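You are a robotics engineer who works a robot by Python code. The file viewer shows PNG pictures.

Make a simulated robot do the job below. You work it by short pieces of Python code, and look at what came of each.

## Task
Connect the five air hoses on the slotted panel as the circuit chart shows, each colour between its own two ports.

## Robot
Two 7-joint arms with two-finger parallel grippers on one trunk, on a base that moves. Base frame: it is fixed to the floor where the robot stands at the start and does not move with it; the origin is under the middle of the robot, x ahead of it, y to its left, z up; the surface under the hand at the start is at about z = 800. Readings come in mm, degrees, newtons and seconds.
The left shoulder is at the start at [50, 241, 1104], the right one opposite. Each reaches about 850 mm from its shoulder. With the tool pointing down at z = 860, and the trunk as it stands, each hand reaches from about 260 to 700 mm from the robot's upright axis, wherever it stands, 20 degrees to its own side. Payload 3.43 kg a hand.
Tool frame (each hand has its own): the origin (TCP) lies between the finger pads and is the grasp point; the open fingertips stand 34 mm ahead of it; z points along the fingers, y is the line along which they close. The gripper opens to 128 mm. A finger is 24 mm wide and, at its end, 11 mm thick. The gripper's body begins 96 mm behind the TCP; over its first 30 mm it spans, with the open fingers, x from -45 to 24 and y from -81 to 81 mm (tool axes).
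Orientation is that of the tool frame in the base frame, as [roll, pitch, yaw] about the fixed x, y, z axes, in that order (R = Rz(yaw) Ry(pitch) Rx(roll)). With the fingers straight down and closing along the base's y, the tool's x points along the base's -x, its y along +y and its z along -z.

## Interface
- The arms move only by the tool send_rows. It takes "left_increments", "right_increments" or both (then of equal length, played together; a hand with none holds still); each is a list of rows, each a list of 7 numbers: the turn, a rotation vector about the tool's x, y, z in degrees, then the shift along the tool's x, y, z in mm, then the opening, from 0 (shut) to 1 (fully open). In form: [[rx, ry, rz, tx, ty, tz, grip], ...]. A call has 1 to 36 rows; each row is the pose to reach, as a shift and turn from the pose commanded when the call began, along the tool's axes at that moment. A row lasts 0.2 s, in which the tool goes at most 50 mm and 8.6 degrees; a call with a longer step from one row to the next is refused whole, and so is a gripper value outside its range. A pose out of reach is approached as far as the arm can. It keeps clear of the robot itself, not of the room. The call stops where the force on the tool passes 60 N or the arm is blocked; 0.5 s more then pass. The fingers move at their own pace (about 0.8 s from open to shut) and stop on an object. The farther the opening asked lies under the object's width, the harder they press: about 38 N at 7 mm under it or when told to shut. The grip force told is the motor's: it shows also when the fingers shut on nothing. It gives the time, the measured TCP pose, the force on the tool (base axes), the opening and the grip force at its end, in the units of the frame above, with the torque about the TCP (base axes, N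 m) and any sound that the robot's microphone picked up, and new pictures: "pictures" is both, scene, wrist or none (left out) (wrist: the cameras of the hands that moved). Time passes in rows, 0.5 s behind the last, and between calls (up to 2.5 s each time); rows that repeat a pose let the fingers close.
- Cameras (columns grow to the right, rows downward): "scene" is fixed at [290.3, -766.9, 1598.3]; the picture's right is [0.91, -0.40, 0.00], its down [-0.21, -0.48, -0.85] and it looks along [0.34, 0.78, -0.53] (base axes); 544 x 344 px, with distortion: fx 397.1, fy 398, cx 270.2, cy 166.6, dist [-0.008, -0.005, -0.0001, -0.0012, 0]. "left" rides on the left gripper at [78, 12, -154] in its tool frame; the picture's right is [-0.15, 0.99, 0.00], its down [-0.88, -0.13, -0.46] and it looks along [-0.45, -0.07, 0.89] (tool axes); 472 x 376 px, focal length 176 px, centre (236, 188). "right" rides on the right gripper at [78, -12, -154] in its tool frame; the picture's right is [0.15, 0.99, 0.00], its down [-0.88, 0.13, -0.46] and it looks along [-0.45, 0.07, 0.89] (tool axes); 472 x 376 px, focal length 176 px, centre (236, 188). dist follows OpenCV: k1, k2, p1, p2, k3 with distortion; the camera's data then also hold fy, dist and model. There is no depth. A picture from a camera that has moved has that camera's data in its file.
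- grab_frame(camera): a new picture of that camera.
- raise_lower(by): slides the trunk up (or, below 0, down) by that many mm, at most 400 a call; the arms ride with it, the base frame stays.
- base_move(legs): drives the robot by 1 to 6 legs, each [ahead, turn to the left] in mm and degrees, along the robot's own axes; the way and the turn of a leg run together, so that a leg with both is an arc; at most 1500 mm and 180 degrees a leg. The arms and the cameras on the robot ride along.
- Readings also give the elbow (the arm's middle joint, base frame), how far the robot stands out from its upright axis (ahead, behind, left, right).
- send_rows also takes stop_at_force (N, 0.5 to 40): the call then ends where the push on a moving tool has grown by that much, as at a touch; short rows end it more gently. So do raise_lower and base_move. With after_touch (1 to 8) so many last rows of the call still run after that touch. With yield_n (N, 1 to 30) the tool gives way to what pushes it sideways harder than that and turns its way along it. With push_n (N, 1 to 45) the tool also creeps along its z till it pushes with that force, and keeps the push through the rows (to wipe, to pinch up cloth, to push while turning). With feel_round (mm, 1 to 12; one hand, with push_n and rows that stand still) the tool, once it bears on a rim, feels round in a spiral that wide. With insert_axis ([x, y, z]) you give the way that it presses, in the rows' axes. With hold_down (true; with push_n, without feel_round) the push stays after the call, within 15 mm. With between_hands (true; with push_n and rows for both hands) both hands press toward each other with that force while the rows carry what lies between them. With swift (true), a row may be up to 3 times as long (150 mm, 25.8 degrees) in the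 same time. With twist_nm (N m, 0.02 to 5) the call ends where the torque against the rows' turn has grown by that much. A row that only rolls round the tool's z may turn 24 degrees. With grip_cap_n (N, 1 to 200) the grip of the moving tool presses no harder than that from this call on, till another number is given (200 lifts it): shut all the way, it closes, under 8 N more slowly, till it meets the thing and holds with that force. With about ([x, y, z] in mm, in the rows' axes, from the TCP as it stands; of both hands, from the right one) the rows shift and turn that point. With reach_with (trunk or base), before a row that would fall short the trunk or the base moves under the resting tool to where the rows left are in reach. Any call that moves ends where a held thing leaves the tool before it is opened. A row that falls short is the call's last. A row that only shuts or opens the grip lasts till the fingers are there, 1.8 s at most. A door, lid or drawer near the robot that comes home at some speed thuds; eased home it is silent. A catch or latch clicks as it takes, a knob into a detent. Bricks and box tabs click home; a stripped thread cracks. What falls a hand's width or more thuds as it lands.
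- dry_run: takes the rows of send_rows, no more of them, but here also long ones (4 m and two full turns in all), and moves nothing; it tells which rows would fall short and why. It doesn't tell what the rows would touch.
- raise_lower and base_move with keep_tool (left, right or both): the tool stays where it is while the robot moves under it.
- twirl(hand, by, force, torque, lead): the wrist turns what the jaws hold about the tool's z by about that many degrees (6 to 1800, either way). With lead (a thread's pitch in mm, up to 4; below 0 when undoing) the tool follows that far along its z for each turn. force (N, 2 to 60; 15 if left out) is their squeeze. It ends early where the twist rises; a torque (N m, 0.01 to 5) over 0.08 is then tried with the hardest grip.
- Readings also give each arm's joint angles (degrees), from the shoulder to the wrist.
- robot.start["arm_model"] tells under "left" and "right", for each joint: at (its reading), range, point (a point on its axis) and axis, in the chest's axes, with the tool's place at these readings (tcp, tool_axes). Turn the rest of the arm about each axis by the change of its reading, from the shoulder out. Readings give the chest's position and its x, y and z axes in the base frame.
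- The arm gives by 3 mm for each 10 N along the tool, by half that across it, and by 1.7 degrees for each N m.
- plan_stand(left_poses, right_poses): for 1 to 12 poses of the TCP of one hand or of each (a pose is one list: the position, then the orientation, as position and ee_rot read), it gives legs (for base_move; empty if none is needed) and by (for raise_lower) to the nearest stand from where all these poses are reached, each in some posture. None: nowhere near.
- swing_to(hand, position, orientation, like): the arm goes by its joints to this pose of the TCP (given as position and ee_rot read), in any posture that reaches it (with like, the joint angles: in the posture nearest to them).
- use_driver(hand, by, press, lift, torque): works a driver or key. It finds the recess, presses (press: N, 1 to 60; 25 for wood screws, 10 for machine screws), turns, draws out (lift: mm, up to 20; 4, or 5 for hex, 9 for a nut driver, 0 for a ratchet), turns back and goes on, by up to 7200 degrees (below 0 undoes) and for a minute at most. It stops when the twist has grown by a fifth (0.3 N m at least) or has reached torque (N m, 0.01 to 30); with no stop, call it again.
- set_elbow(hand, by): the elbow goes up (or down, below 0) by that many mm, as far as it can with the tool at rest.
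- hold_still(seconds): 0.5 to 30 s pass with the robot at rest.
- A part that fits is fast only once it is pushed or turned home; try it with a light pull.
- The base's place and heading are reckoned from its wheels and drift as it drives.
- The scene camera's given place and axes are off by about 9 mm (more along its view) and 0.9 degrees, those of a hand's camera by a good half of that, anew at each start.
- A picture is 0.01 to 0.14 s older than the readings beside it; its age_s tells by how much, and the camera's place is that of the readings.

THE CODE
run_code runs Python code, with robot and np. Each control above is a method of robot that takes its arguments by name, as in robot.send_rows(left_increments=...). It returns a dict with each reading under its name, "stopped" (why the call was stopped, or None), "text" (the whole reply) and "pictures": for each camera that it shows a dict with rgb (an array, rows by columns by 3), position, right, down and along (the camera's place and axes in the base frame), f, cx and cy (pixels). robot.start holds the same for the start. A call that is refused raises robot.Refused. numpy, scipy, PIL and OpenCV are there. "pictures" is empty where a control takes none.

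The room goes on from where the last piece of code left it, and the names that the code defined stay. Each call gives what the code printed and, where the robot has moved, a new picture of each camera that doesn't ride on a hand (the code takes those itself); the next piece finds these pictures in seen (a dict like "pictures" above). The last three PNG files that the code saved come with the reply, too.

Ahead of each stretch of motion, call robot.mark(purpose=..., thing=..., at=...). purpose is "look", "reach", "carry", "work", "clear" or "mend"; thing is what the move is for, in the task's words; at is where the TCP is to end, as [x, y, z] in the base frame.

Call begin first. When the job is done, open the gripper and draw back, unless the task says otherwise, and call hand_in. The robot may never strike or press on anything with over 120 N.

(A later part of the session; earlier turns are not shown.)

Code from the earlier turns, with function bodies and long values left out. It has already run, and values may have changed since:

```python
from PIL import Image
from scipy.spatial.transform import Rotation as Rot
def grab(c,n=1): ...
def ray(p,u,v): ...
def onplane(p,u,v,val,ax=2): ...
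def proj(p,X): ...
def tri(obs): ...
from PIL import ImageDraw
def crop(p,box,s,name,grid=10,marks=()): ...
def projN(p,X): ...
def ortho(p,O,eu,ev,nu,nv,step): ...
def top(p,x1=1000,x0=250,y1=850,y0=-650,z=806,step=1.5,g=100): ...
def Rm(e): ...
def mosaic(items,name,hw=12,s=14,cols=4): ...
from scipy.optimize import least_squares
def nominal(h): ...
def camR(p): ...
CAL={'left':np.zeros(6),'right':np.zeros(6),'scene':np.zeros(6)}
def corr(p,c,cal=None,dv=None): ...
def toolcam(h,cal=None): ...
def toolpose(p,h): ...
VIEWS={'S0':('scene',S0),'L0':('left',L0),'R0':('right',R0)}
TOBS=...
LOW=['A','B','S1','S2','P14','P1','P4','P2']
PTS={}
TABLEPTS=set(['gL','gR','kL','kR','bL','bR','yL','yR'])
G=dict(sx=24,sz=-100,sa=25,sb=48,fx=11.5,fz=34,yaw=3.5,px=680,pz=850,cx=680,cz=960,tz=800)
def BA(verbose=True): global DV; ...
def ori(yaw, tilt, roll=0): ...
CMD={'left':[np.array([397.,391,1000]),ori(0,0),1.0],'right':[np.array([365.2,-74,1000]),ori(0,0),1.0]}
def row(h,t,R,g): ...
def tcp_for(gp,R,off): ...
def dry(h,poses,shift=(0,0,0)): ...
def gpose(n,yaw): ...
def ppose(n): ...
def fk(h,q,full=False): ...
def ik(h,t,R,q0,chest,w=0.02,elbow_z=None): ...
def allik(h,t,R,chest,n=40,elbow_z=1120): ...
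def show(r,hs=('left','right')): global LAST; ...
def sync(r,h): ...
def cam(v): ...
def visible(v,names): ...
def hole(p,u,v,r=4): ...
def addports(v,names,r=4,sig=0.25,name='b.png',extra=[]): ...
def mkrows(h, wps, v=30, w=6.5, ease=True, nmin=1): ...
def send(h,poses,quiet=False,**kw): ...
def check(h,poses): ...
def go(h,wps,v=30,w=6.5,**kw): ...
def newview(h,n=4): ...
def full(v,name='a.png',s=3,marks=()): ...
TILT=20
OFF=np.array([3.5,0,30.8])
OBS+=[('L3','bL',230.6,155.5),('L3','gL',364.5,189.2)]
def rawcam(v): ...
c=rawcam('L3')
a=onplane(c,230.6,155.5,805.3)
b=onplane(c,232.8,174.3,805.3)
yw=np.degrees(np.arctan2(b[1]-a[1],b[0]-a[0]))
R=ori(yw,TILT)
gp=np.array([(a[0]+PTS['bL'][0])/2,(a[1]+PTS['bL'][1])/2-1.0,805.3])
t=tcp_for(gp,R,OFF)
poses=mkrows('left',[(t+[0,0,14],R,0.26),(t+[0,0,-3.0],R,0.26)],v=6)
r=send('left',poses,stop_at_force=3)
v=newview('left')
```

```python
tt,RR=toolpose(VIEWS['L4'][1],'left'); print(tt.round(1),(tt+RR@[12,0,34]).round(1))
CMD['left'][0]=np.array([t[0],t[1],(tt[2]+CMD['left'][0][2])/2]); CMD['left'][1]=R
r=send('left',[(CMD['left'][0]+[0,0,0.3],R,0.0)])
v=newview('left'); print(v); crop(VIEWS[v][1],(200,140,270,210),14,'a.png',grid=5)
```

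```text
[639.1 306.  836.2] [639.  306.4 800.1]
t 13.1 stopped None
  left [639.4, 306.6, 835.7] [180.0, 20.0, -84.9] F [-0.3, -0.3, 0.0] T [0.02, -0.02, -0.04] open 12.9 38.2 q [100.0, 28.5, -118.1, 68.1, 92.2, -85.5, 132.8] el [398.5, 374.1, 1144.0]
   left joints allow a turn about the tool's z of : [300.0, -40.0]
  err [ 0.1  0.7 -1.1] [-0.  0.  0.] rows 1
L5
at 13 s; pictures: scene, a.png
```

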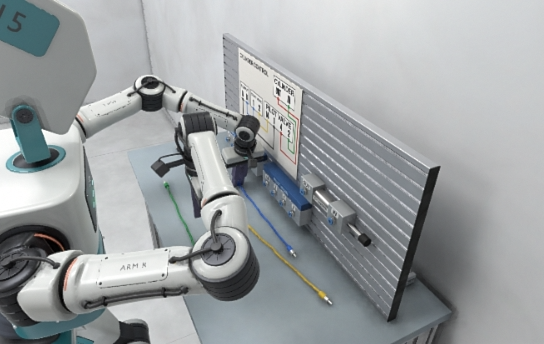

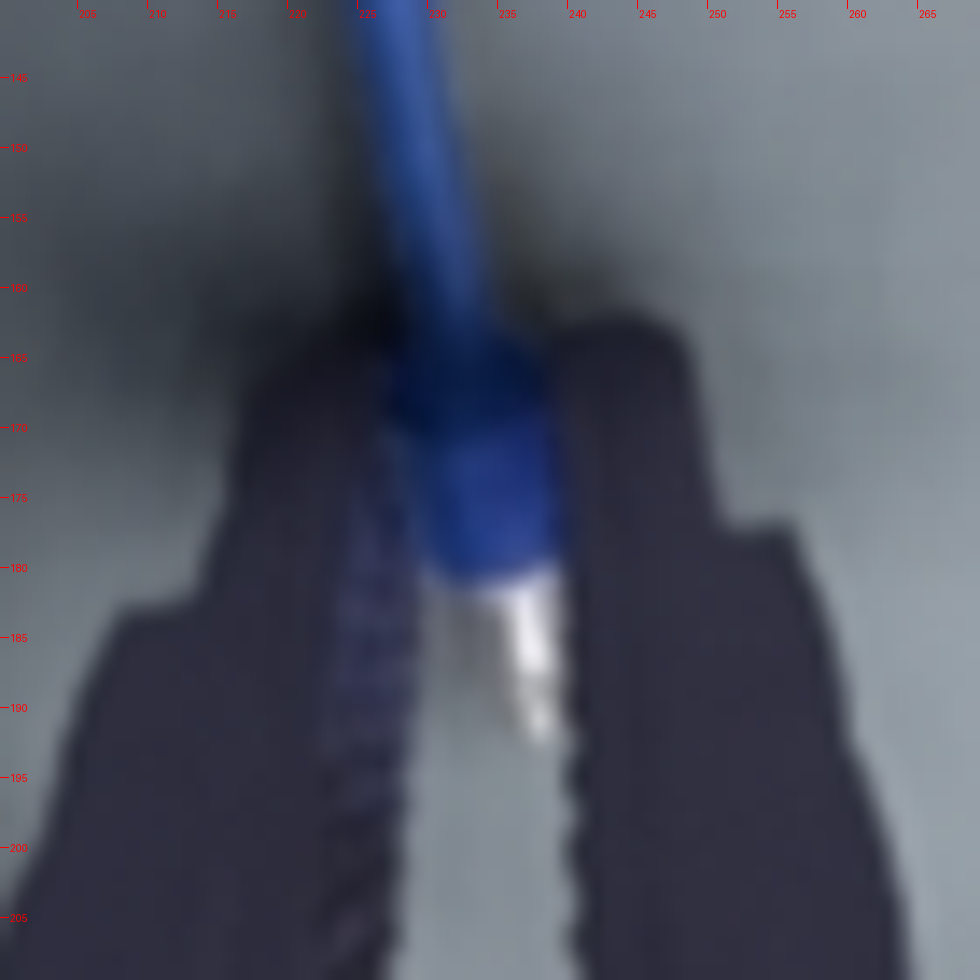

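```python
import inspect
# fold the felt table height into the fit
OBS+=[('L4','bL',233.6,172.6)]
src_tz=800.0
def BA(verbose=True,only=None):
    names=sorted(set(o[1] for o in OBS)); vs=[v for v in VIEWS if VIEWS[v][0]!='scene' and any(o[0]==v for o in OBS)]
    for n in names:
        if n not in PTS:
            o=[o for o in OBS if o[1]==n]
            if len(o)>1: PTS[n]=tri([(corr(VIEWS[q[0]][1],VIEWS[q[0]][0]),q[2],q[3]) for q in o])[0]
            else:
                q=o[0]; p=corr(VIEWS[q[0]][1],VIEWS[q[0]][0]); PTS[n]=onplane(p,q[2],q[3],806) if n in TABLEPTS else onplane(p,q[2],q[3],690,0)
    gk=list(G)
    x0=np.concatenate([CAL['left'],CAL['right'],CAL['scene'],[G[k] for k in gk]]+[PTS[n] for n in names]+[np.zeros(6*len(vs))])
    def unpack(x):
        cal={'left':x[:6],'right':x[6:12],'scene':x[12:18]}; g=dict(zip(gk,x[18:18+len(gk)])); i=18+len(gk)
        pts={n:x[i+3*j:i+3*j+3] for j,n in enumerate(names)}; i+=3*len(names)
        dv={v:x[i+6*j:i+6*j+6] for j,v in enumerate(vs)}
        return cal,g,pts,dv
    def res(x,show=False):
        cal,g,pts,dv=unpack(x); r=[]
        cams={}
        for v in vs+['S0']:
            d=dv.get(v)
            if v in('L0','R0'): d=d+[g['dx'],g['dy'],0,0,0,g['dth']]
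            cams[v]=corr(VIEWS[v][1],VIEWS[v][0],cal[VIEWS[v][0]],d)
        for o in OBS:
            e=proj(cams[o[0]],pts[o[1]])-o[2:4]; r+=list(e/(o[4] if len(o)>4 else 0.35))
            if show and np.abs(e).max()>0.7: print('  res',o[:2],e.round(1))
        tc={h:toolcam(h,cal[h]) for h in('left','right')}
        for h,n,u,v in TOBS:
            sg=1 if n[1]=='+' else -1
            X=[g['sx'],sg*g['s'+n[2]],g['sz']] if n[0]=='s' else [g['fx']*(1 if n[2]=='+' else -1),sg*64,g['fz']]
            e=proj(tc[h],X)-[u,v]; r+=list(e/0.35)
            if show and np.abs(e).max()>0.7: print('  res',h,n,e.round(1))
        for h in('left','right'): r+=list(cal[h][:3]/3)+list(cal[h][3:]/0.4)
        r+=list(cal['scene'][:3]/[5,5,9])+list(cal['scene'][3:]/0.8)
        r+=[(g['fz']-34)/0.7,(g['fx']-11.5)/1,(g['sx']-24)/3,(g['tz']-800)/0.5,g['dx']/2,g['dy']/2,g['dth']/0.15]
        n_=np.array([np.cos(np.radians(g['yaw'])),np.sin(np.radians(g['yaw'])),0])
        for n in names:
            if n in LOW: r+=[((pts[n]-[g['px'],0,0])@n_)/0.3,(pts[n][2]-g['pz'])/0.3]
            if n in('IN','OUT'): r+=[((pts[n]-[g['cx'],0,0])@n_)/0.3,(pts[n][2]-g['cz'])/0.3]
            if n in TABLEPTS: r+=[(pts[n][2]-g['tz']-6.8)/0.7]
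            if n in('tNL','tNR'): r+=[(pts[n][2]-g['tz'])/0.5]
        r+=[(g['cx']-g['px'])/15]
        for v in vs: r+=list(dv[v][:3]/0.8)+list(dv[v][3:]/0.1)
        return np.array(r)
    s=least_squares(res,x0,loss='soft_l1',f_scale=2.0,x_scale='jac',max_nfev=25)
    cal,g,pts,dv=unpack(s.x); CAL.update({k:v.copy() for k,v in cal.items()}); G.update(g); PTS.update({k:v.copy() for k,v in pts.items()})
    global DV; DV={k:v.copy() for k,v in dv.items()}
    for v in('L0','R0'): DV[v]=DV[v]+[g['dx'],g['dy'],0,0,0,g['dth']]
    if verbose:
        res(s.x,True); C=np.linalg.pinv(s.jac.T@s.jac); sd=unpack(np.sqrt(np.diag(C)))
        print('cost',round(s.cost,1),{k:v.round(2) for k,v in CAL.items()}); print({k:(round(float(v),2),round(float(sd[1][k]),2)) for k,v in G.items()})
        for n in (only or names): print(n,PTS[n].round(1),sd[2][n].round(1))
G.update(dx=0,dy=0,dth=0)
BA()
def nvec(): return np.array([np.cos(np.radians(G['yaw'])),np.sin(np.radians(G['yaw'])),0])
tc=toolcam('left')
SL=onplane(tc,233.7,172.6,0,1); print('sleeve in tool (on y=0)',SL)
tt,RR=toolpose(VIEWS['L5'][1],'left'); c=rawcam('L5')
print('sleeve via table',RR.T@(onplane(c,233.7,172.6,806.8)-tt),'tip',RR.T@(onplane(c,237,191.8,806.8)-tt))
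```

```text
res left f-- [0.7 0.2]
cost 35.1 {'left': array([ 1.37,  1.58, -1.19, -0.17,  0.2 , -0.27]), 'right': array([-1.72,  6.49, -4.29, -0.26,  0.22, -0.1 ]), 'scene': array([ 0.7 ,  4.04, 10.42, -0.65, -0.39, -1.59])}
{'sx': (23.66, 1.08), 'sz': (-105.83, 1.23), 'sa': (28.49, 0.52), 'sb': (51.92, 0.94), 'fx': (11.3, 0.17), 'fz': (32.74, 0.76), 'yaw': (4.04, 0.15), 'px': (706.74, 1.0), 'pz': (858.16, 1.03), 'cx': (708.21, 1.2), 'cz': (972.52, 0.98), 'tz': (799.8, 0.48), 'dx': (0.58, 0.94), 'dy': (1.04, 0.95), 'dth': (0.01, 0.09)}
A [669.  535.7 858.2] [1.1 1.6 1.1]
B [672.7 481.9 858.2] [1.  1.4 1.1]
IN [ 718.5 -145.4  972.5] [1.3 1.5 0.9]
OUT [709.1 -13.1 972.5] [1.2 1.9 1. ]
P1 [696.  152.3 858.2] [0.9 0.8 1. ]
P14 [691.9 208.2 858.1] [0.8 0.7 1.1]
P2 [703.9  40.2 858.2] [1.  1.7 1.1]
P4 [700.   96.6 858.2] [0.9 0.9 1. ]
S1 [680.1 376.  858.2] [0.9 1.  1.1]
S2 [684.1 321.5 858.1] [0.9 0.9 1.1]
bL [638.6 313.5 806.7] [0.6 0.7 0.7]
bR [668.4 -38.1 806.6] [1.5 1.9 0.8]
gL [409.  388.7 806.5] [0.7 0.8 0.7]
gR [438.8 -65.1 806. ] [0.8 0.9 0.8]
kL [496.8 615.7 806.5] [0.9 1.2 0.8]
kR [543.1   1.7 806.7] [0.9 0.9 0.7]
tNL [309.5 684.6 799.8] [1.  1.4 0.7]
yL [586.1 132.8 806.6] [1.4 2.1 0.8]
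yR [ 676.4 -212.6  806.7] [1.3 1.5 0.8]
sleeve in tool (on y=0) [ 3.89144513  0.         25.1323965 ]
sleeve via table [ 2.2118464  -0.29255189 29.291534  ] tip [-28.86371282  -0.76869298  40.55401924]
at 13 s; pictures: none, as the robot has not moved
```

```python
TIP={'left':np.array([-29.1,0,40.7])}
def portpose(h,n,gap,tilt=None,d=(0,0,0)):
    R=ori(G['yaw'],TILT if tilt is None else tilt); return PTS[n]-nvec()*gap+np.array(d)-R@TIP[h],R
t1,R1_=portpose('left','B',14); t0=CMD['left'][0].copy()
print(t0,t1)
robot.mark(purpose='carry',thing='blue hose, left plug to supply B',at=list(portpose('left','B',-14)[0]))
wps=[(t0+[-4,6,30],ori(93,TILT),0),(np.array([598,390,892]),ori(55,TILT),0),(t1+[-18,-22,3],ori(14,TILT),0),(t1,R1_,0)]
r=go('left',wps,v=25,w=6.5)
v=newview('left'); print(v); full(v); 
c=rawcam(v); tt,RR=toolpose(VIEWS[v][1],'left')
crop(VIEWS[v][1],(200,150,280,230),12,'b.png',grid=5,marks=[proj(c,PTS['B']),proj(c,tt+RR@TIP['left'])])
crop(grab('scene',4),(130,90,350,320),5,'c.png')
```

```text
[639.31273951 305.94073991 836.78701046] [617.61903074 478.00415524 886.4603647 ]
t 17.0 stopped None
  left [617.1, 476.7, 885.9] [179.9, 19.9, -175.8] F [-0.1, -0.4, -0.8] T [0.05, 0.02, -0.01] open 12.9 37.8 q [110.3, 69.1, -116.4, 85.1, 91.0, -64.5, 20.0] el [243.7, 524.9, 1138.9]
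   left joints allow a turn about the tool's z of : [190.0, -150.0]
  err [-0.5 -1.3 -0.6] [0.1 0.1 0.2] rows 17
L6
at 17 s; pictures: scene, a.png, b.png, c.png
```

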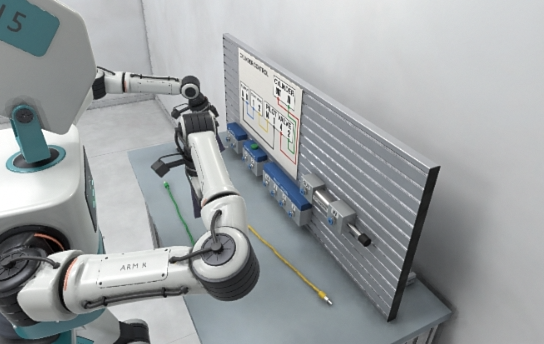

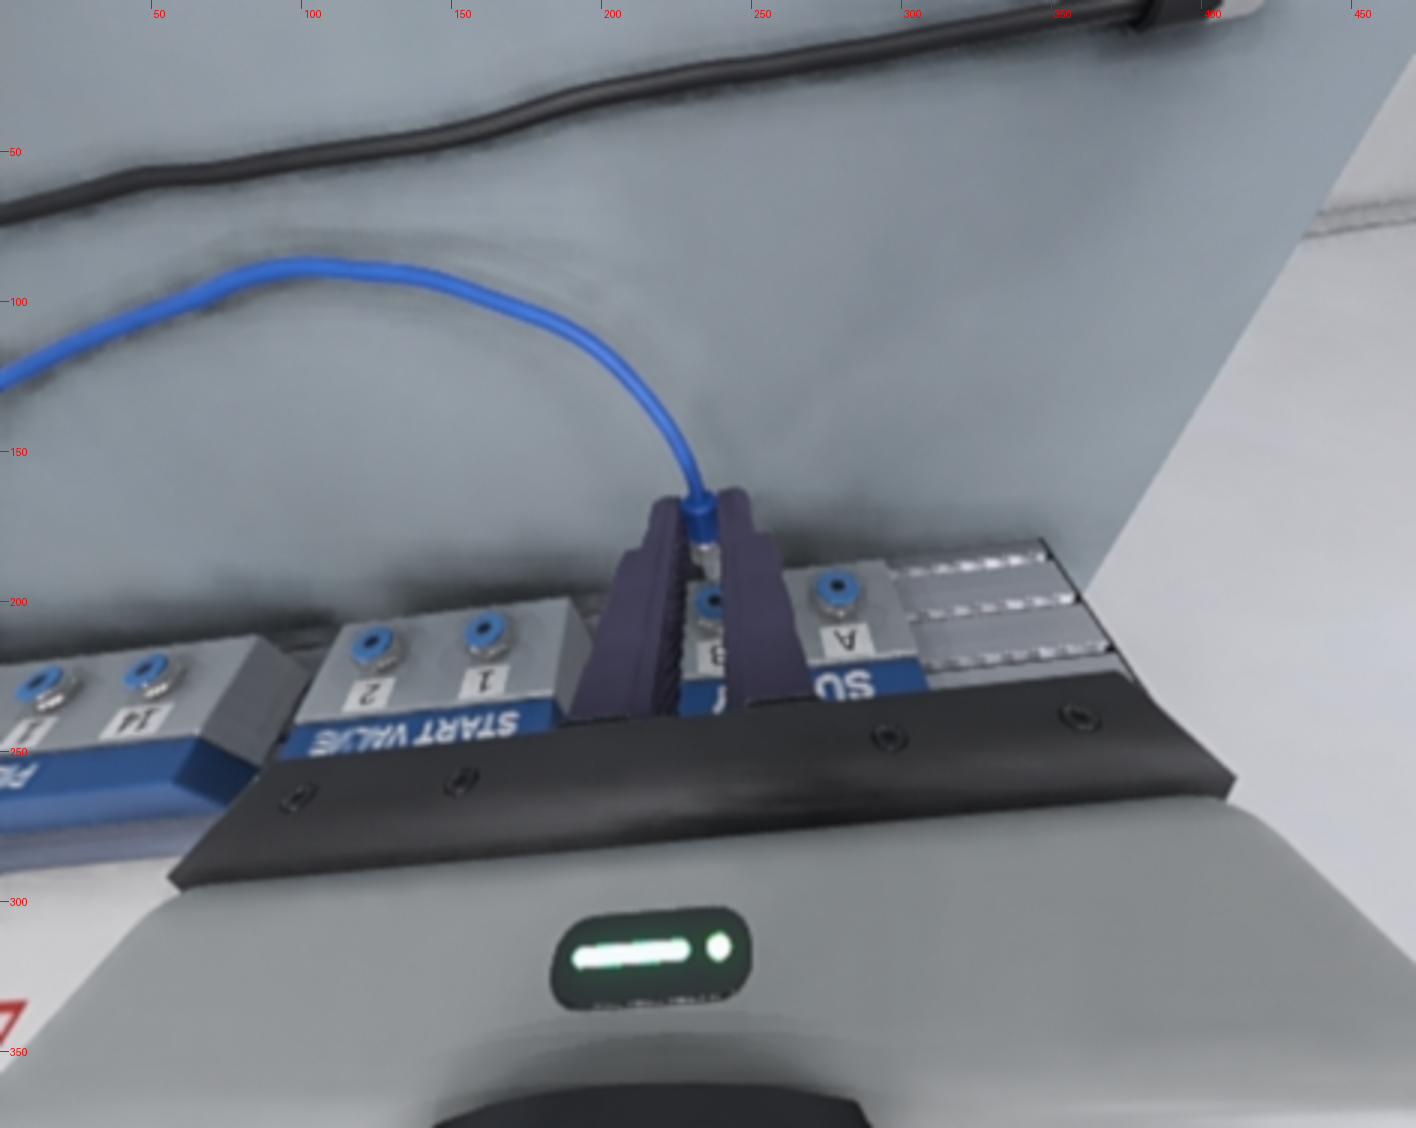

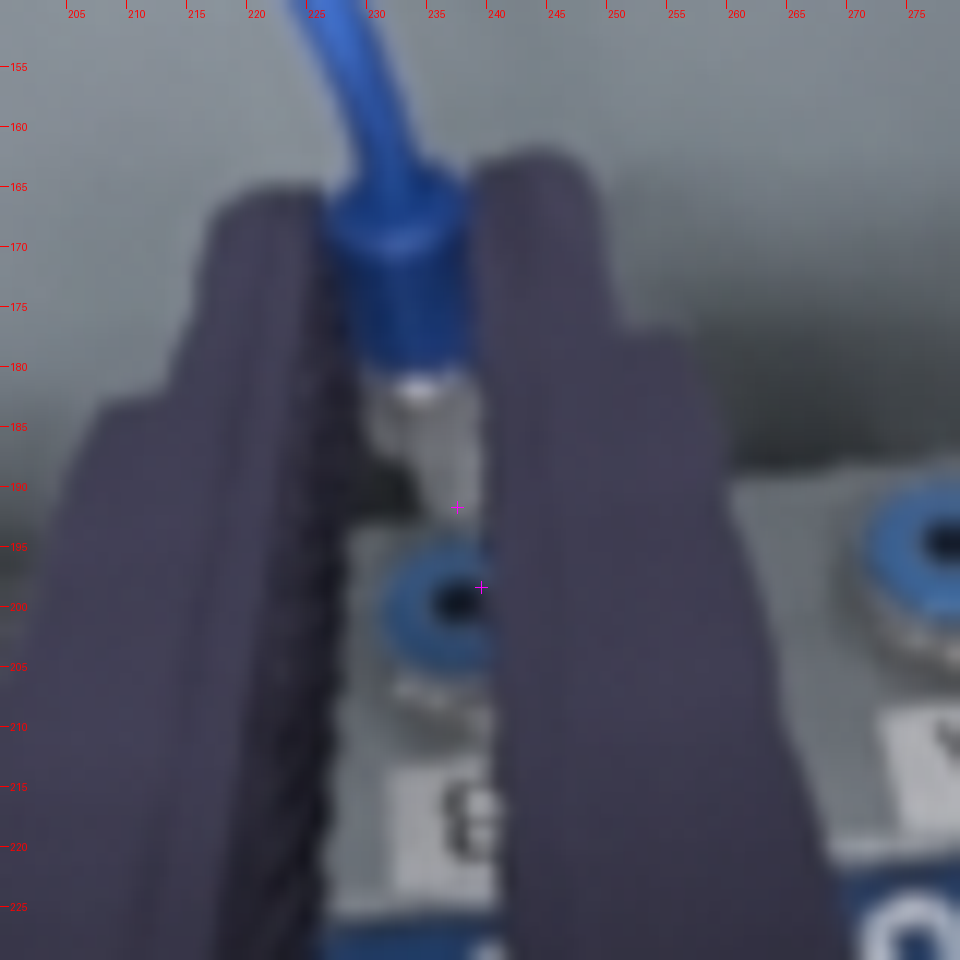

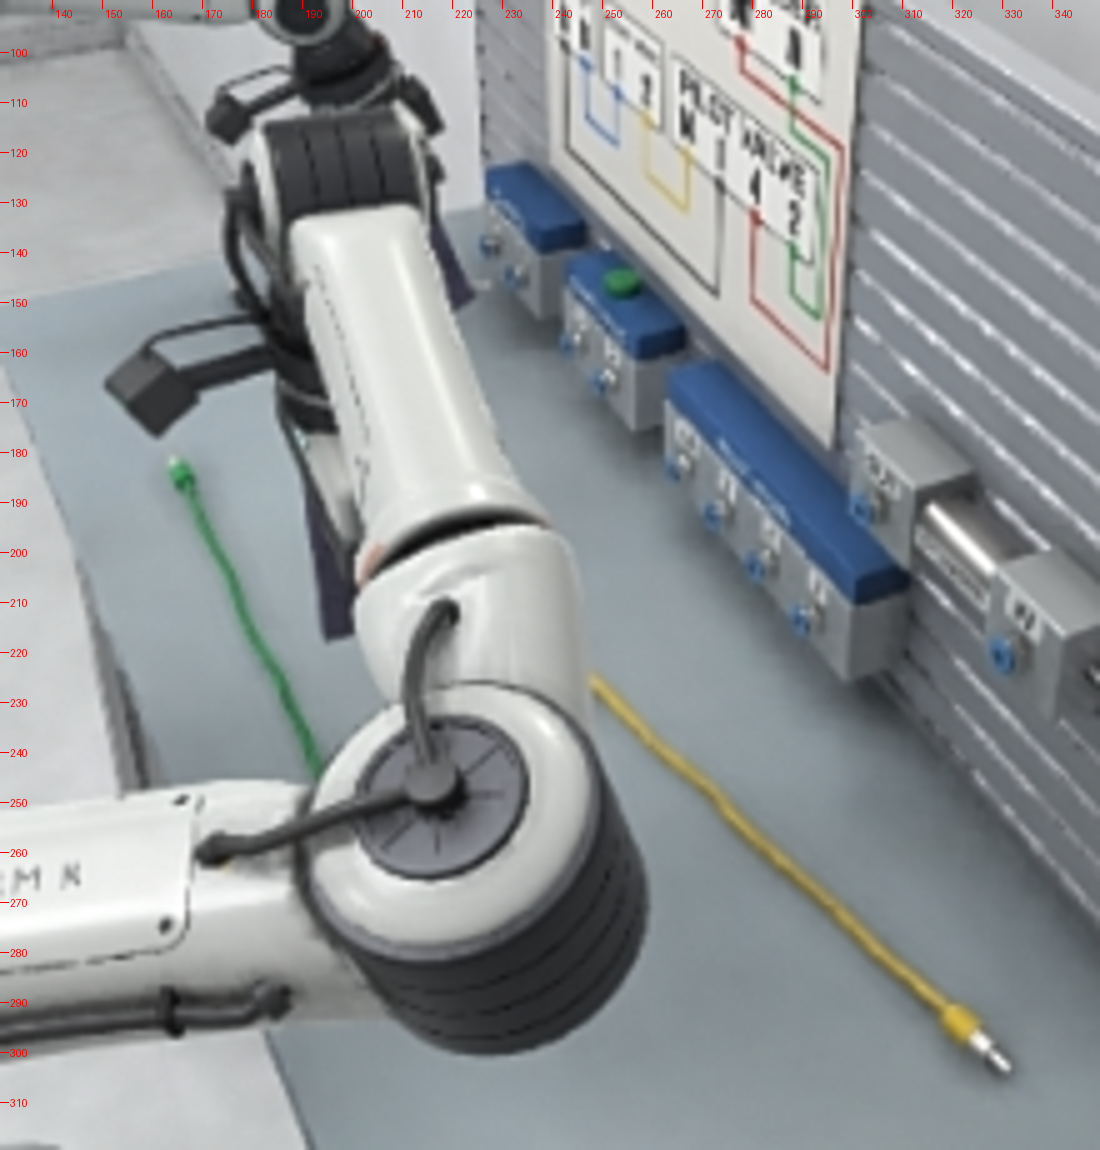

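```python
addports('L6',['A','B','S1','S2','P14','P1'],r=4.5)
BA(only=LOW)
def offset(h,v,n):
    # port minus plug tip, in panel axes (in, left, up), from this view's own pose
    c=cam(v); pos,Rn=nominal(h); tcm=toolcam(h)
    Rt=camR(c)@camR(tcm).T; tt=c['position']-Rt@tcm['position']
    d=PTS[n]-(tt+Rt@TIP[h]); nn=nvec(); l=np.array([-nn[1],nn[0],0])
    return np.array([d@nn,d@l,d[2]]),tt,Rt
print(offset('left','L6','B')[:2],DV['L6'].round(2),CMD['left'][0])
```

```text
A pred-meas [ 2.  -1.1]
B pred-meas [ 1.6 -2.2]
S1 pred-meas [ 1.2 -1.2]
S2 pred-meas [ 0.4 -1.2]
P14 pred-meas [-0.4 -1.2]
P1 pred-meas [-0.8 -1.2]
  res left f-- [0.8 0.2]
cost 42.6 {'left': array([ 1.52,  1.6 , -1.27, -0.15,  0.14, -0.26]), 'right': array([-1.75,  6.51, -4.38, -0.26,  0.22, -0.08]), 'scene': array([-0.05,  3.92, 10.37, -0.65, -0.35, -1.62])}
{'sx': (23.47, 1.07), 'sz': (-105.69, 1.2), 'sa': (28.6, 0.51), 'sb': (52.13, 0.93), 'fx': (11.31, 0.17), 'fz': (32.76, 0.74), 'yaw': (4.09, 0.13), 'px': (706.75, 0.93), 'pz': (858.95, 0.85), 'cx': (708.03, 1.17), 'cz': (972.86, 0.97), 'tz': (799.92, 0.46), 'dx': (1.01, 0.95), 'dy': (0.86, 0.93), 'dth': (0.0, 0.09)}
A [668.5 533.5 859. ] [0.9 1.  0.9]
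B [672.6 480.  859.2] [0.8 0.8 0.9]
S1 [679.8 374.5 859. ] [0.8 0.7 0.9]
S2 [683.8 320.7 858.9] [0.7 0.6 0.9]
P14 [691.8 207.7 858.8] [0.7 0.6 0.9]
P1 [695.9 151.9 858.9] [0.8 0.8 0.9]
P4 [699.9  96.3 858.9] [0.8 0.9 0.9]
P2 [703.9  39.6 859. ] [0.9 1.7 0.9]
(array([14.15182638, -1.37270759,  1.85961279]), array([617.24055876, 477.31265262, 885.66707893])) [-1.57  0.59 -0.04 -0.03  0.04 -0.04] [617.61903074 478.00415524 886.4603647 ]
at 17 s; pictures: b.png
```

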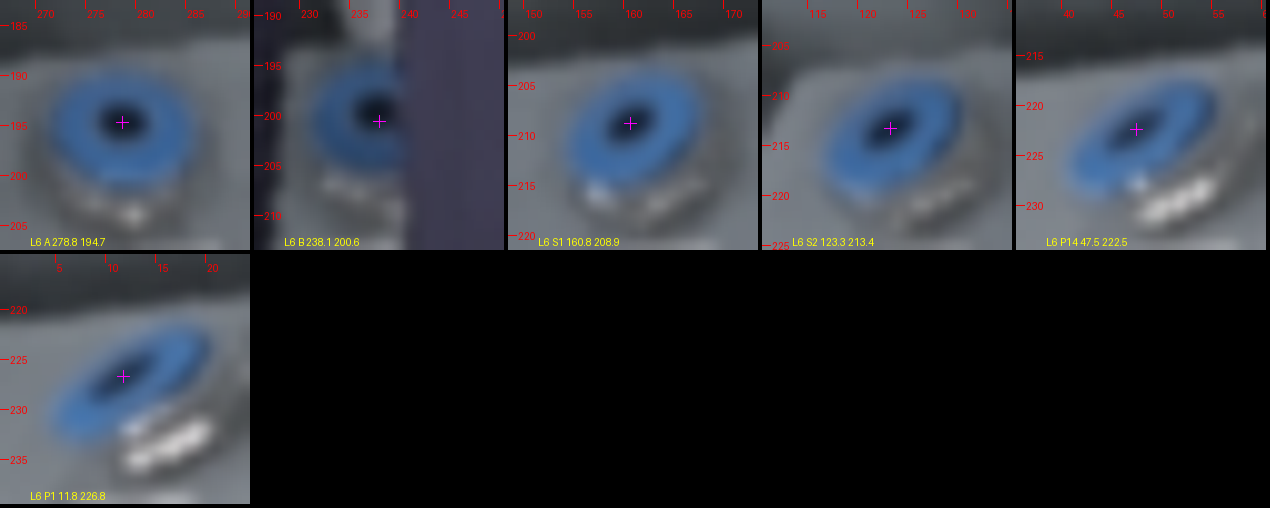

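```python
OBS[:]=[o if o[:2]!=('L6','B') else ('L6','B',238.0,199.8,0.35) for o in OBS]
BA(verbose=False)
PLUG=[(-9,7),(9,7),(9,5.8),(20,5.8),(20,3),(33.5,3)]
def overlay(p,c,ctr,axis,box,s,name,extra=(),gamma=0.75):
    q=dict(p); q['rgb']=(255*(p['rgb']/255.)**gamma).astype(np.uint8)
    im=crop(q,box,s,None,grid=5,marks=extra); d=ImageDraw.Draw(im)
    axis=np.array(axis)/np.linalg.norm(axis); e1=np.cross(axis,[0.01,1,0.02]); 
    if np.linalg.norm(e1)<0.3: e1=np.cross(axis,[0,0,1])
    e1/=np.linalg.norm(e1); e2=np.cross(axis,e1)
    for x,rad in PLUG:
        for a in np.linspace(0,2*np.pi,40,endpoint=False):
            u=proj(c,np.array(ctr)+axis*x+rad*(np.cos(a)*e1+np.sin(a)*e2)); X=(u[0]-box[0]+0.5)*s; Y=(u[1]-box[1]+0.5)*s
            d.ellipse([X-1,Y-1,X+1,Y+1],fill=(255,255,0))
    if name: im.save(name)
    return im
def inhand(h,v,tip,pitch=0,yawd=0,name='a.png',tilt=None):
    th=np.radians((TILT if tilt is None else tilt)-pitch); ax=np.array([-np.cos(th),np.sin(np.radians(yawd)),np.sin(th)])
    box=(218,155,258,210) if h=='left' else (216,150,256,205)
    a=overlay(VIEWS[v][1],toolcam(h),np.array(tip)-33.5*ax,ax,box,16,None)
    q=dict(VIEWS[v][1]); q['rgb']=(255*(q['rgb']/255.)**0.75).astype(np.uint8); b=crop(q,box,16,None,grid=5)
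    W=Image.new('RGB',(a.width*2,a.height)); W.paste(a,(0,0)); W.paste(b,(a.width,0)); W.save(name)
inhand('left','L6',[-29.1,-0.6,40.7],0,0)
print(offset('left','L6','B')[:2])
```

```text
(array([13.72769469, -1.30216369,  1.55412418]), array([617.3985856 , 477.28625797, 885.74339874]))
at 17 s; pictures: a.png
```

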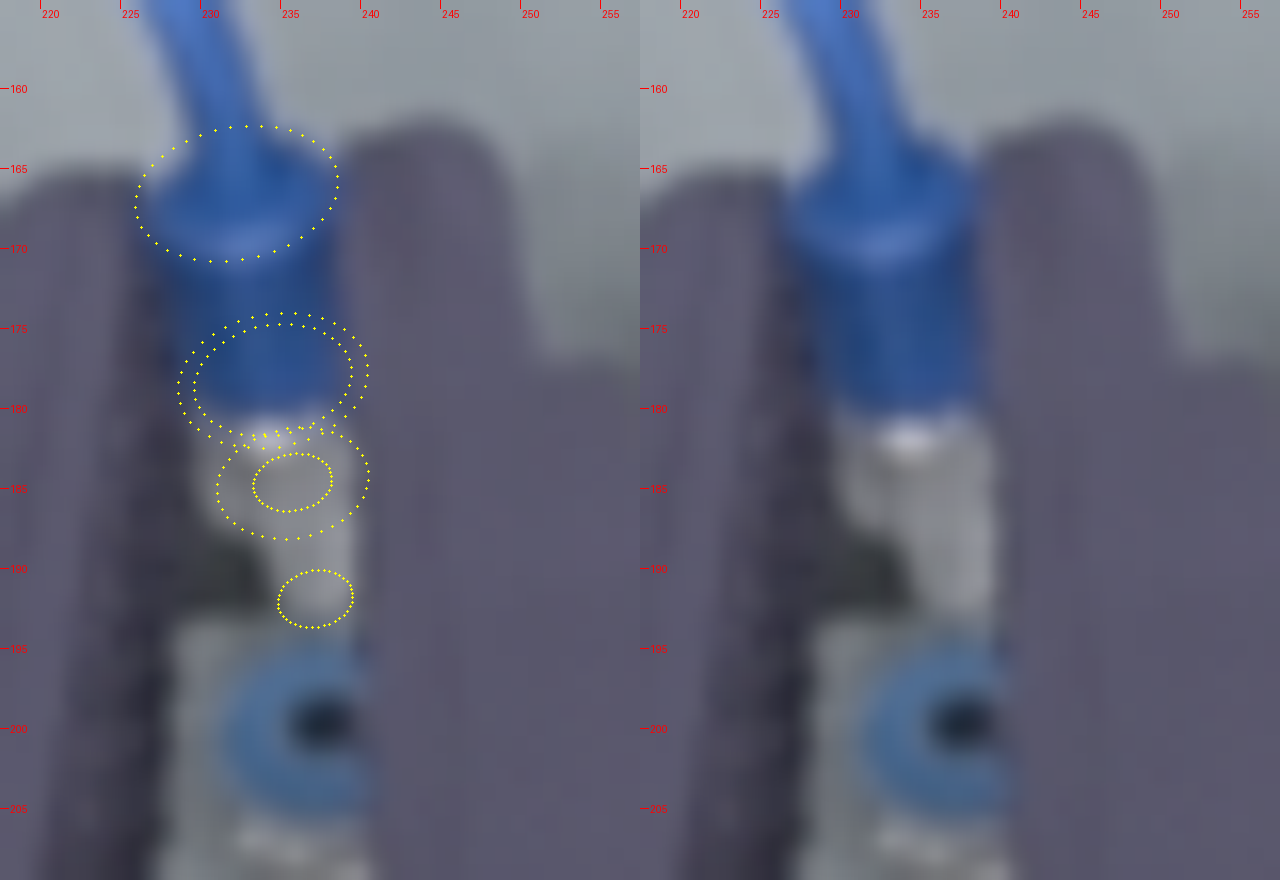

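```python
TIP['left']=np.array([-29.1,-0.9,40.7])
def pvec(d):
    nn=nvec(); return nn*d[0]+np.array([-nn[1],nn[0],0])*d[1]+np.array([0,0,d[2]])
def tipstate(h,r,n):
    nn=nvec(); l=np.array([-nn[1],nn[0],0]); d=np.array(r[h+'_position'])+Rm(r[h+'_ee_rot'])@TIP[h]-PTS[n]; F=np.array(r[h+'_contact_force'])
    print('  tip depth,left,up',np.round([d@nn,d@l,d[2]],1),' F in,left,up',np.round([F@nn,F@l,F[2]],1))
d,tt,Rt=offset('left','L6','B'); print(d)
base=CMD['left'][0]+pvec(d); R=CMD['left'][1]   # TCP with the tip at the mouth
robot.mark(purpose='work',thing='blue hose, left plug into supply B',at=list(base+nvec()*14))
poses=[(base+nvec()*s,R,0) for s in [-9,-5]+list(np.arange(-3,17,1.5))]
r=send('left',poses,stop_at_force=7); tipstate('left',r,'B')
v=newview('left'); print(v); crop(VIEWS[v][1],(200,150,300,230),10,'b.png',grid=5)
```

```text
[13.72590543 -0.4021658   1.55335649]
t 19.2 stopped stopped in row 8 (left hand): the force on the tool changed by as much as was asked; the commanded pose now lies on the row's line, as far along as the tool got
  left [633.9, 477.1, 889.1] [-179.9, 20.1, -175.7] F [0.0, -1.0, 0.4] T [-0.03, -0.08, -0.06] open 12.9 37.9 q [111.8, 65.7, -119.3, 81.0, 94.0, -63.2, 18.4] el [258.6, 514.0, 1145.0]
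   left joints allow a turn about the tool's z of : [190.0, -150.0]
   stopped in row 8 (left hand) : the force on the tool changed by as much as was asked; the commanded pose now lies on the row's line, as far along as the tool got
  err [-13.9  -2.7   1.1] [-0.1 -0.1  0.2] rows 16
  tip depth,left,up [ 2.8 -1.   1.9]  F in,left,up [-0.1 -1.   0.4]
L7
at 19 s; pictures: scene, b.png
```

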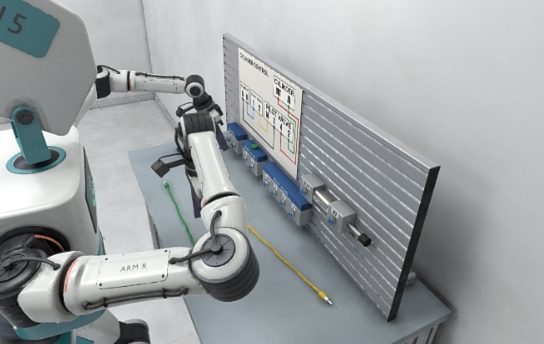

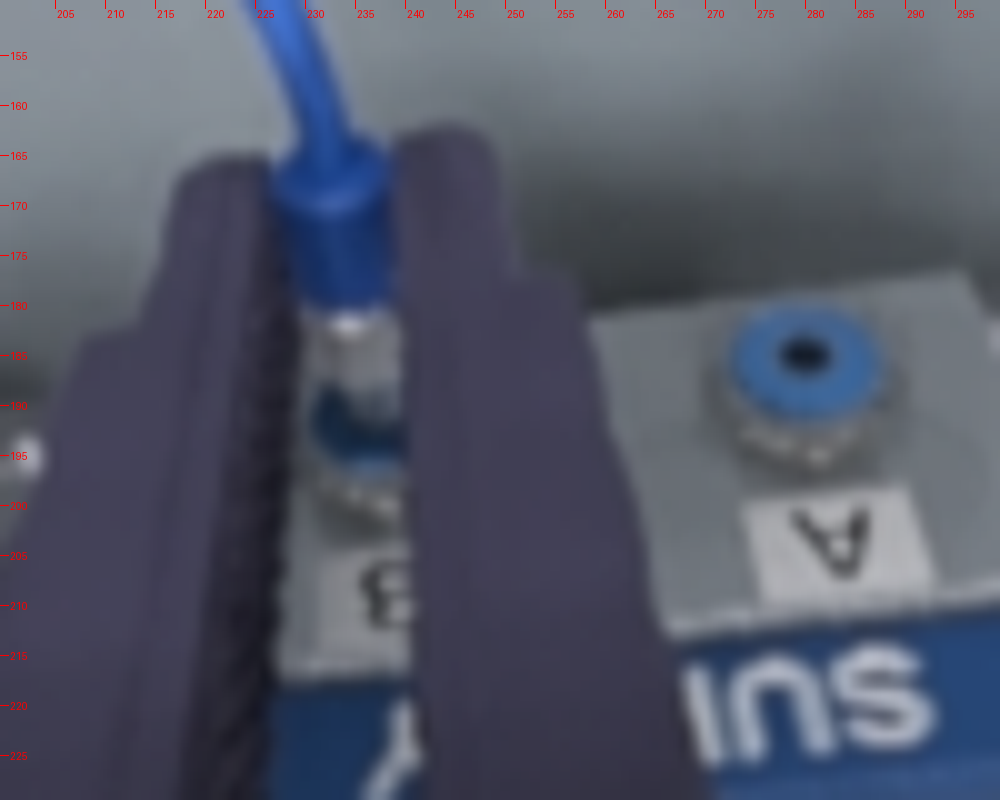

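```python
addports('L7',['A','S1','S2','P14'],r=4.5)
BA(only=['B']); print(offset('left','L7','B')[:2],DV['L7'].round(2))
inhand('left','L7',TIP['left'])
print(r['text'])
```

```text
A pred-meas [-0.   1.1]
S1 pred-meas [0.2 1.1]
S2 pred-meas [0.2 1. ]
P14 pred-meas [0.3 0.9]
  res left f-- [0.8 0.2]
cost 40.1 {'left': array([ 1.52,  1.74, -1.21, -0.12,  0.15, -0.27]), 'right': array([-1.79,  6.67, -4.32, -0.21,  0.23, -0.08]), 'scene': array([ 0.29,  3.84, 10.67, -0.66, -0.37, -1.61])}
{'sx': (23.34, 1.05), 'sz': (-105.67, 1.19), 'sa': (28.61, 0.51), 'sb': (52.14, 0.92), 'fx': (11.3, 0.17), 'fz': (32.74, 0.74), 'yaw': (4.14, 0.13), 'px': (706.73, 0.89), 'pz': (858.69, 0.8), 'cx': (707.85, 1.15), 'cz': (972.67, 0.96), 'tz': (799.85, 0.46), 'dx': (0.88, 0.93), 'dy': (0.84, 0.93), 'dth': (0.01, 0.09)}
B [672.1 480.1 858.8] [0.8 0.7 0.8]
(array([-2.20600942,  0.73363883, -0.5628004 ]), array([633.09250487, 477.49819723, 887.60671045])) [ 0.66 -0.    0.47  0.   -0.05  0.01]
time: 19.2
left_position: [633.9, 477.1, 889.1]
left_ee_rot: [-179.9, 20.1, -175.7]
left_contact_force: [0.0, -1.0, 0.4]
left_torque: [-0.03, -0.08, -0.06]
left_opening: 12.9
left_gripper_force: 37.9
left_joint angles: [111.8, 65.7, -119.3, 81.0, 94.0, -63.2, 18.4]
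left_elbow: [258.6, 514.0, 1145.0]
right_position: [435.9, -73.8, 1000.1]
right_ee_rot: [180.0, 0.0, -180.0]
right_contact_force: [-0.5, -0.7, -0.6]
right_torque: [0.04, 0.01, 0.0]
right_opening: 128.0
right_gripper_force: 0.0
right_joint angles: [101.6, 26.8, -77.4, 110.4, -73.6, 102.8, -93.4]
right_elbow: [398.3, -365.7, 1166.4]
left joints allow a turn about the tool's z of: [190.0, -150.0]
trunk travel left (down, up): [-273.0, 128.0]
robot x, y, heading: [68.7, -1.3, -0.1]
stands out: [586.0, 280.0, 579.0, 425.0]
chest position: [71.5, -1.8, 1103.1]
chest axes: [[1.0, 0.0001, 0.0001], [-0.0001, 1.0, 0.0002], [-0.0001, -0.0002, 1.0]]
stopped in row 8 (left hand): the force on the tool changed by as much as was asked; the commanded pose now lies on the row's line, as far along as the tool got
at 19 s; pictures: b.png, a.png
```

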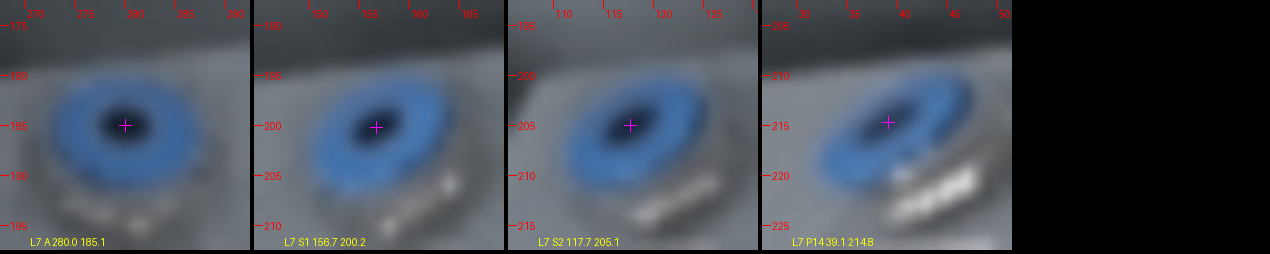

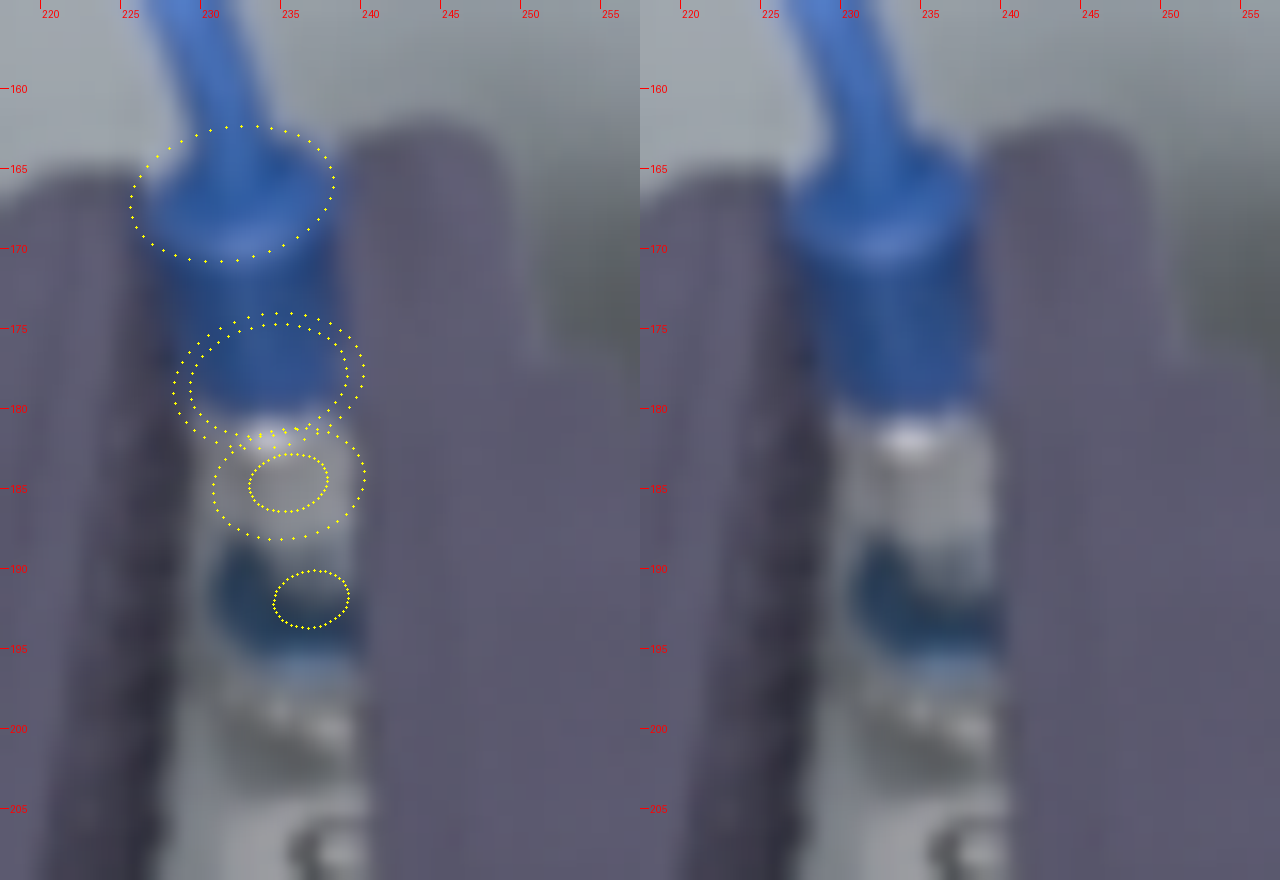

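```python
def press(h,n,force=20,feel=2,rows=3):
    ax=CMD[h][1].T@nvec(); g=CMD[h][2]
    kw=dict(push_n=force,insert_axis=[float(x) for x in ax])
    if feel: kw['feel_round']=feel
    r=robot.send_rows(**{h+'_increments':[[0,0,0,0,0,0,g]]*rows},**kw)
    sync(r,h); show(r,(h,)); tipstate(h,r,n); return r
r=press('left','B')
v=newview('left'); print(v); inhand('left',v,TIP['left'])
```

```text
t 22.8 stopped stopped in row 3 (left hand): it sank and bears again, or is held from two sides; the commanded pose is now the measured one
  left [646.8, 478.5, 892.0] [-179.4, 14.8, -175.4] F [-4.1, -1.2, 2.2] T [-0.02, -0.08, 0.05] open 12.9 38.2 q [108.9, 59.1, -117.3, 69.8, 100.3, -68.9, 12.9] el [287.1, 496.0, 1147.9]
   left_mean force : [-7.76, -2.02, 3.0]
   right_mean force : [-0.03, -0.16, 0.02]
   left joints allow a turn about the tool's z of : [180.0, -160.0]
   the left tool went since the first touch : [11.1, 0.6, 2.9]
   heard : snap
   stopped in row 3 (left hand) : it sank and bears again, or is held from two sides; the commanded pose is now the measured one
  tip depth,left,up [13.2 -0.8  1.3]  F in,left,up [-4.2 -0.9  2.2]
L8
at 23 s; pictures: scene, a.png
```

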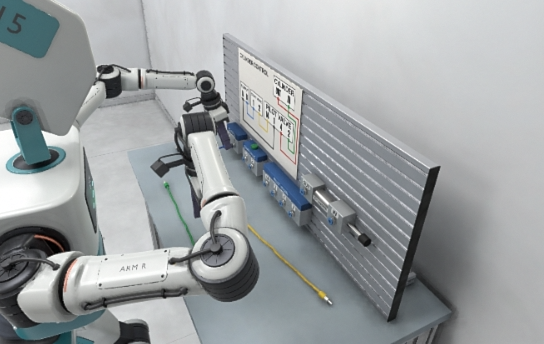

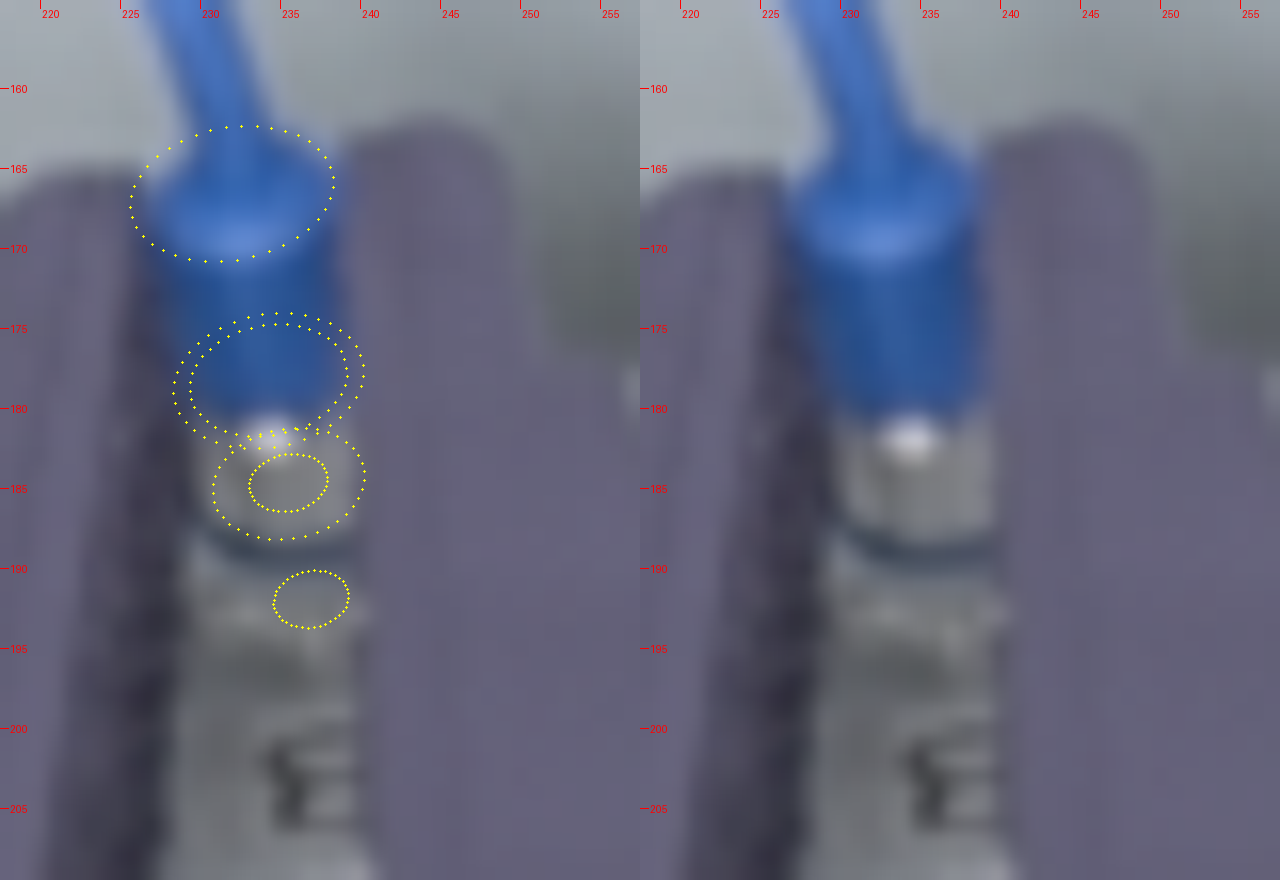

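```python
def pull(h,n,dist=3.0,f=8):
    t,R,g=CMD[h]
    poses=[(t-nvec()*s,R,g) for s in (dist/3,2*dist/3,dist,dist,dist)]
    r=send(h,poses); tipstate(h,r,n); return r
robot.mark(purpose='work',thing='blue hose, light pull at supply B',at=list(CMD['left'][0]-nvec()*2.5))
r=pull('left','B',2.5)
v=newview('left'); print(v); inhand('left',v,TIP['left']); full(v,'b.png')
```

```text
t 23.9 stopped None
  left [646.6, 478.6, 891.8] [-179.3, 15.1, -175.5] F [2.1, -0.6, 1.4] T [-0.04, -0.2, -0.03] open 12.9 38.1 q [109.1, 59.5, -117.2, 70.6, 99.9, -68.5, 13.2] el [286.5, 499.0, 1149.6]
   left_mean force : [2.03, -1.43, 1.63]
   right_mean force : [-0.19, 0.14, -0.52]
   left joints allow a turn about the tool's z of : [180.0, -160.0]
  err [ 2.3  0.3 -0.2] [-0.1 -0.3 -0.1] rows 5
  tip depth,left,up [13.2 -0.8  1.3]  F in,left,up [ 2.1 -0.7  1.4]
L9
at 24 s; pictures: scene, a.png, b.png
```

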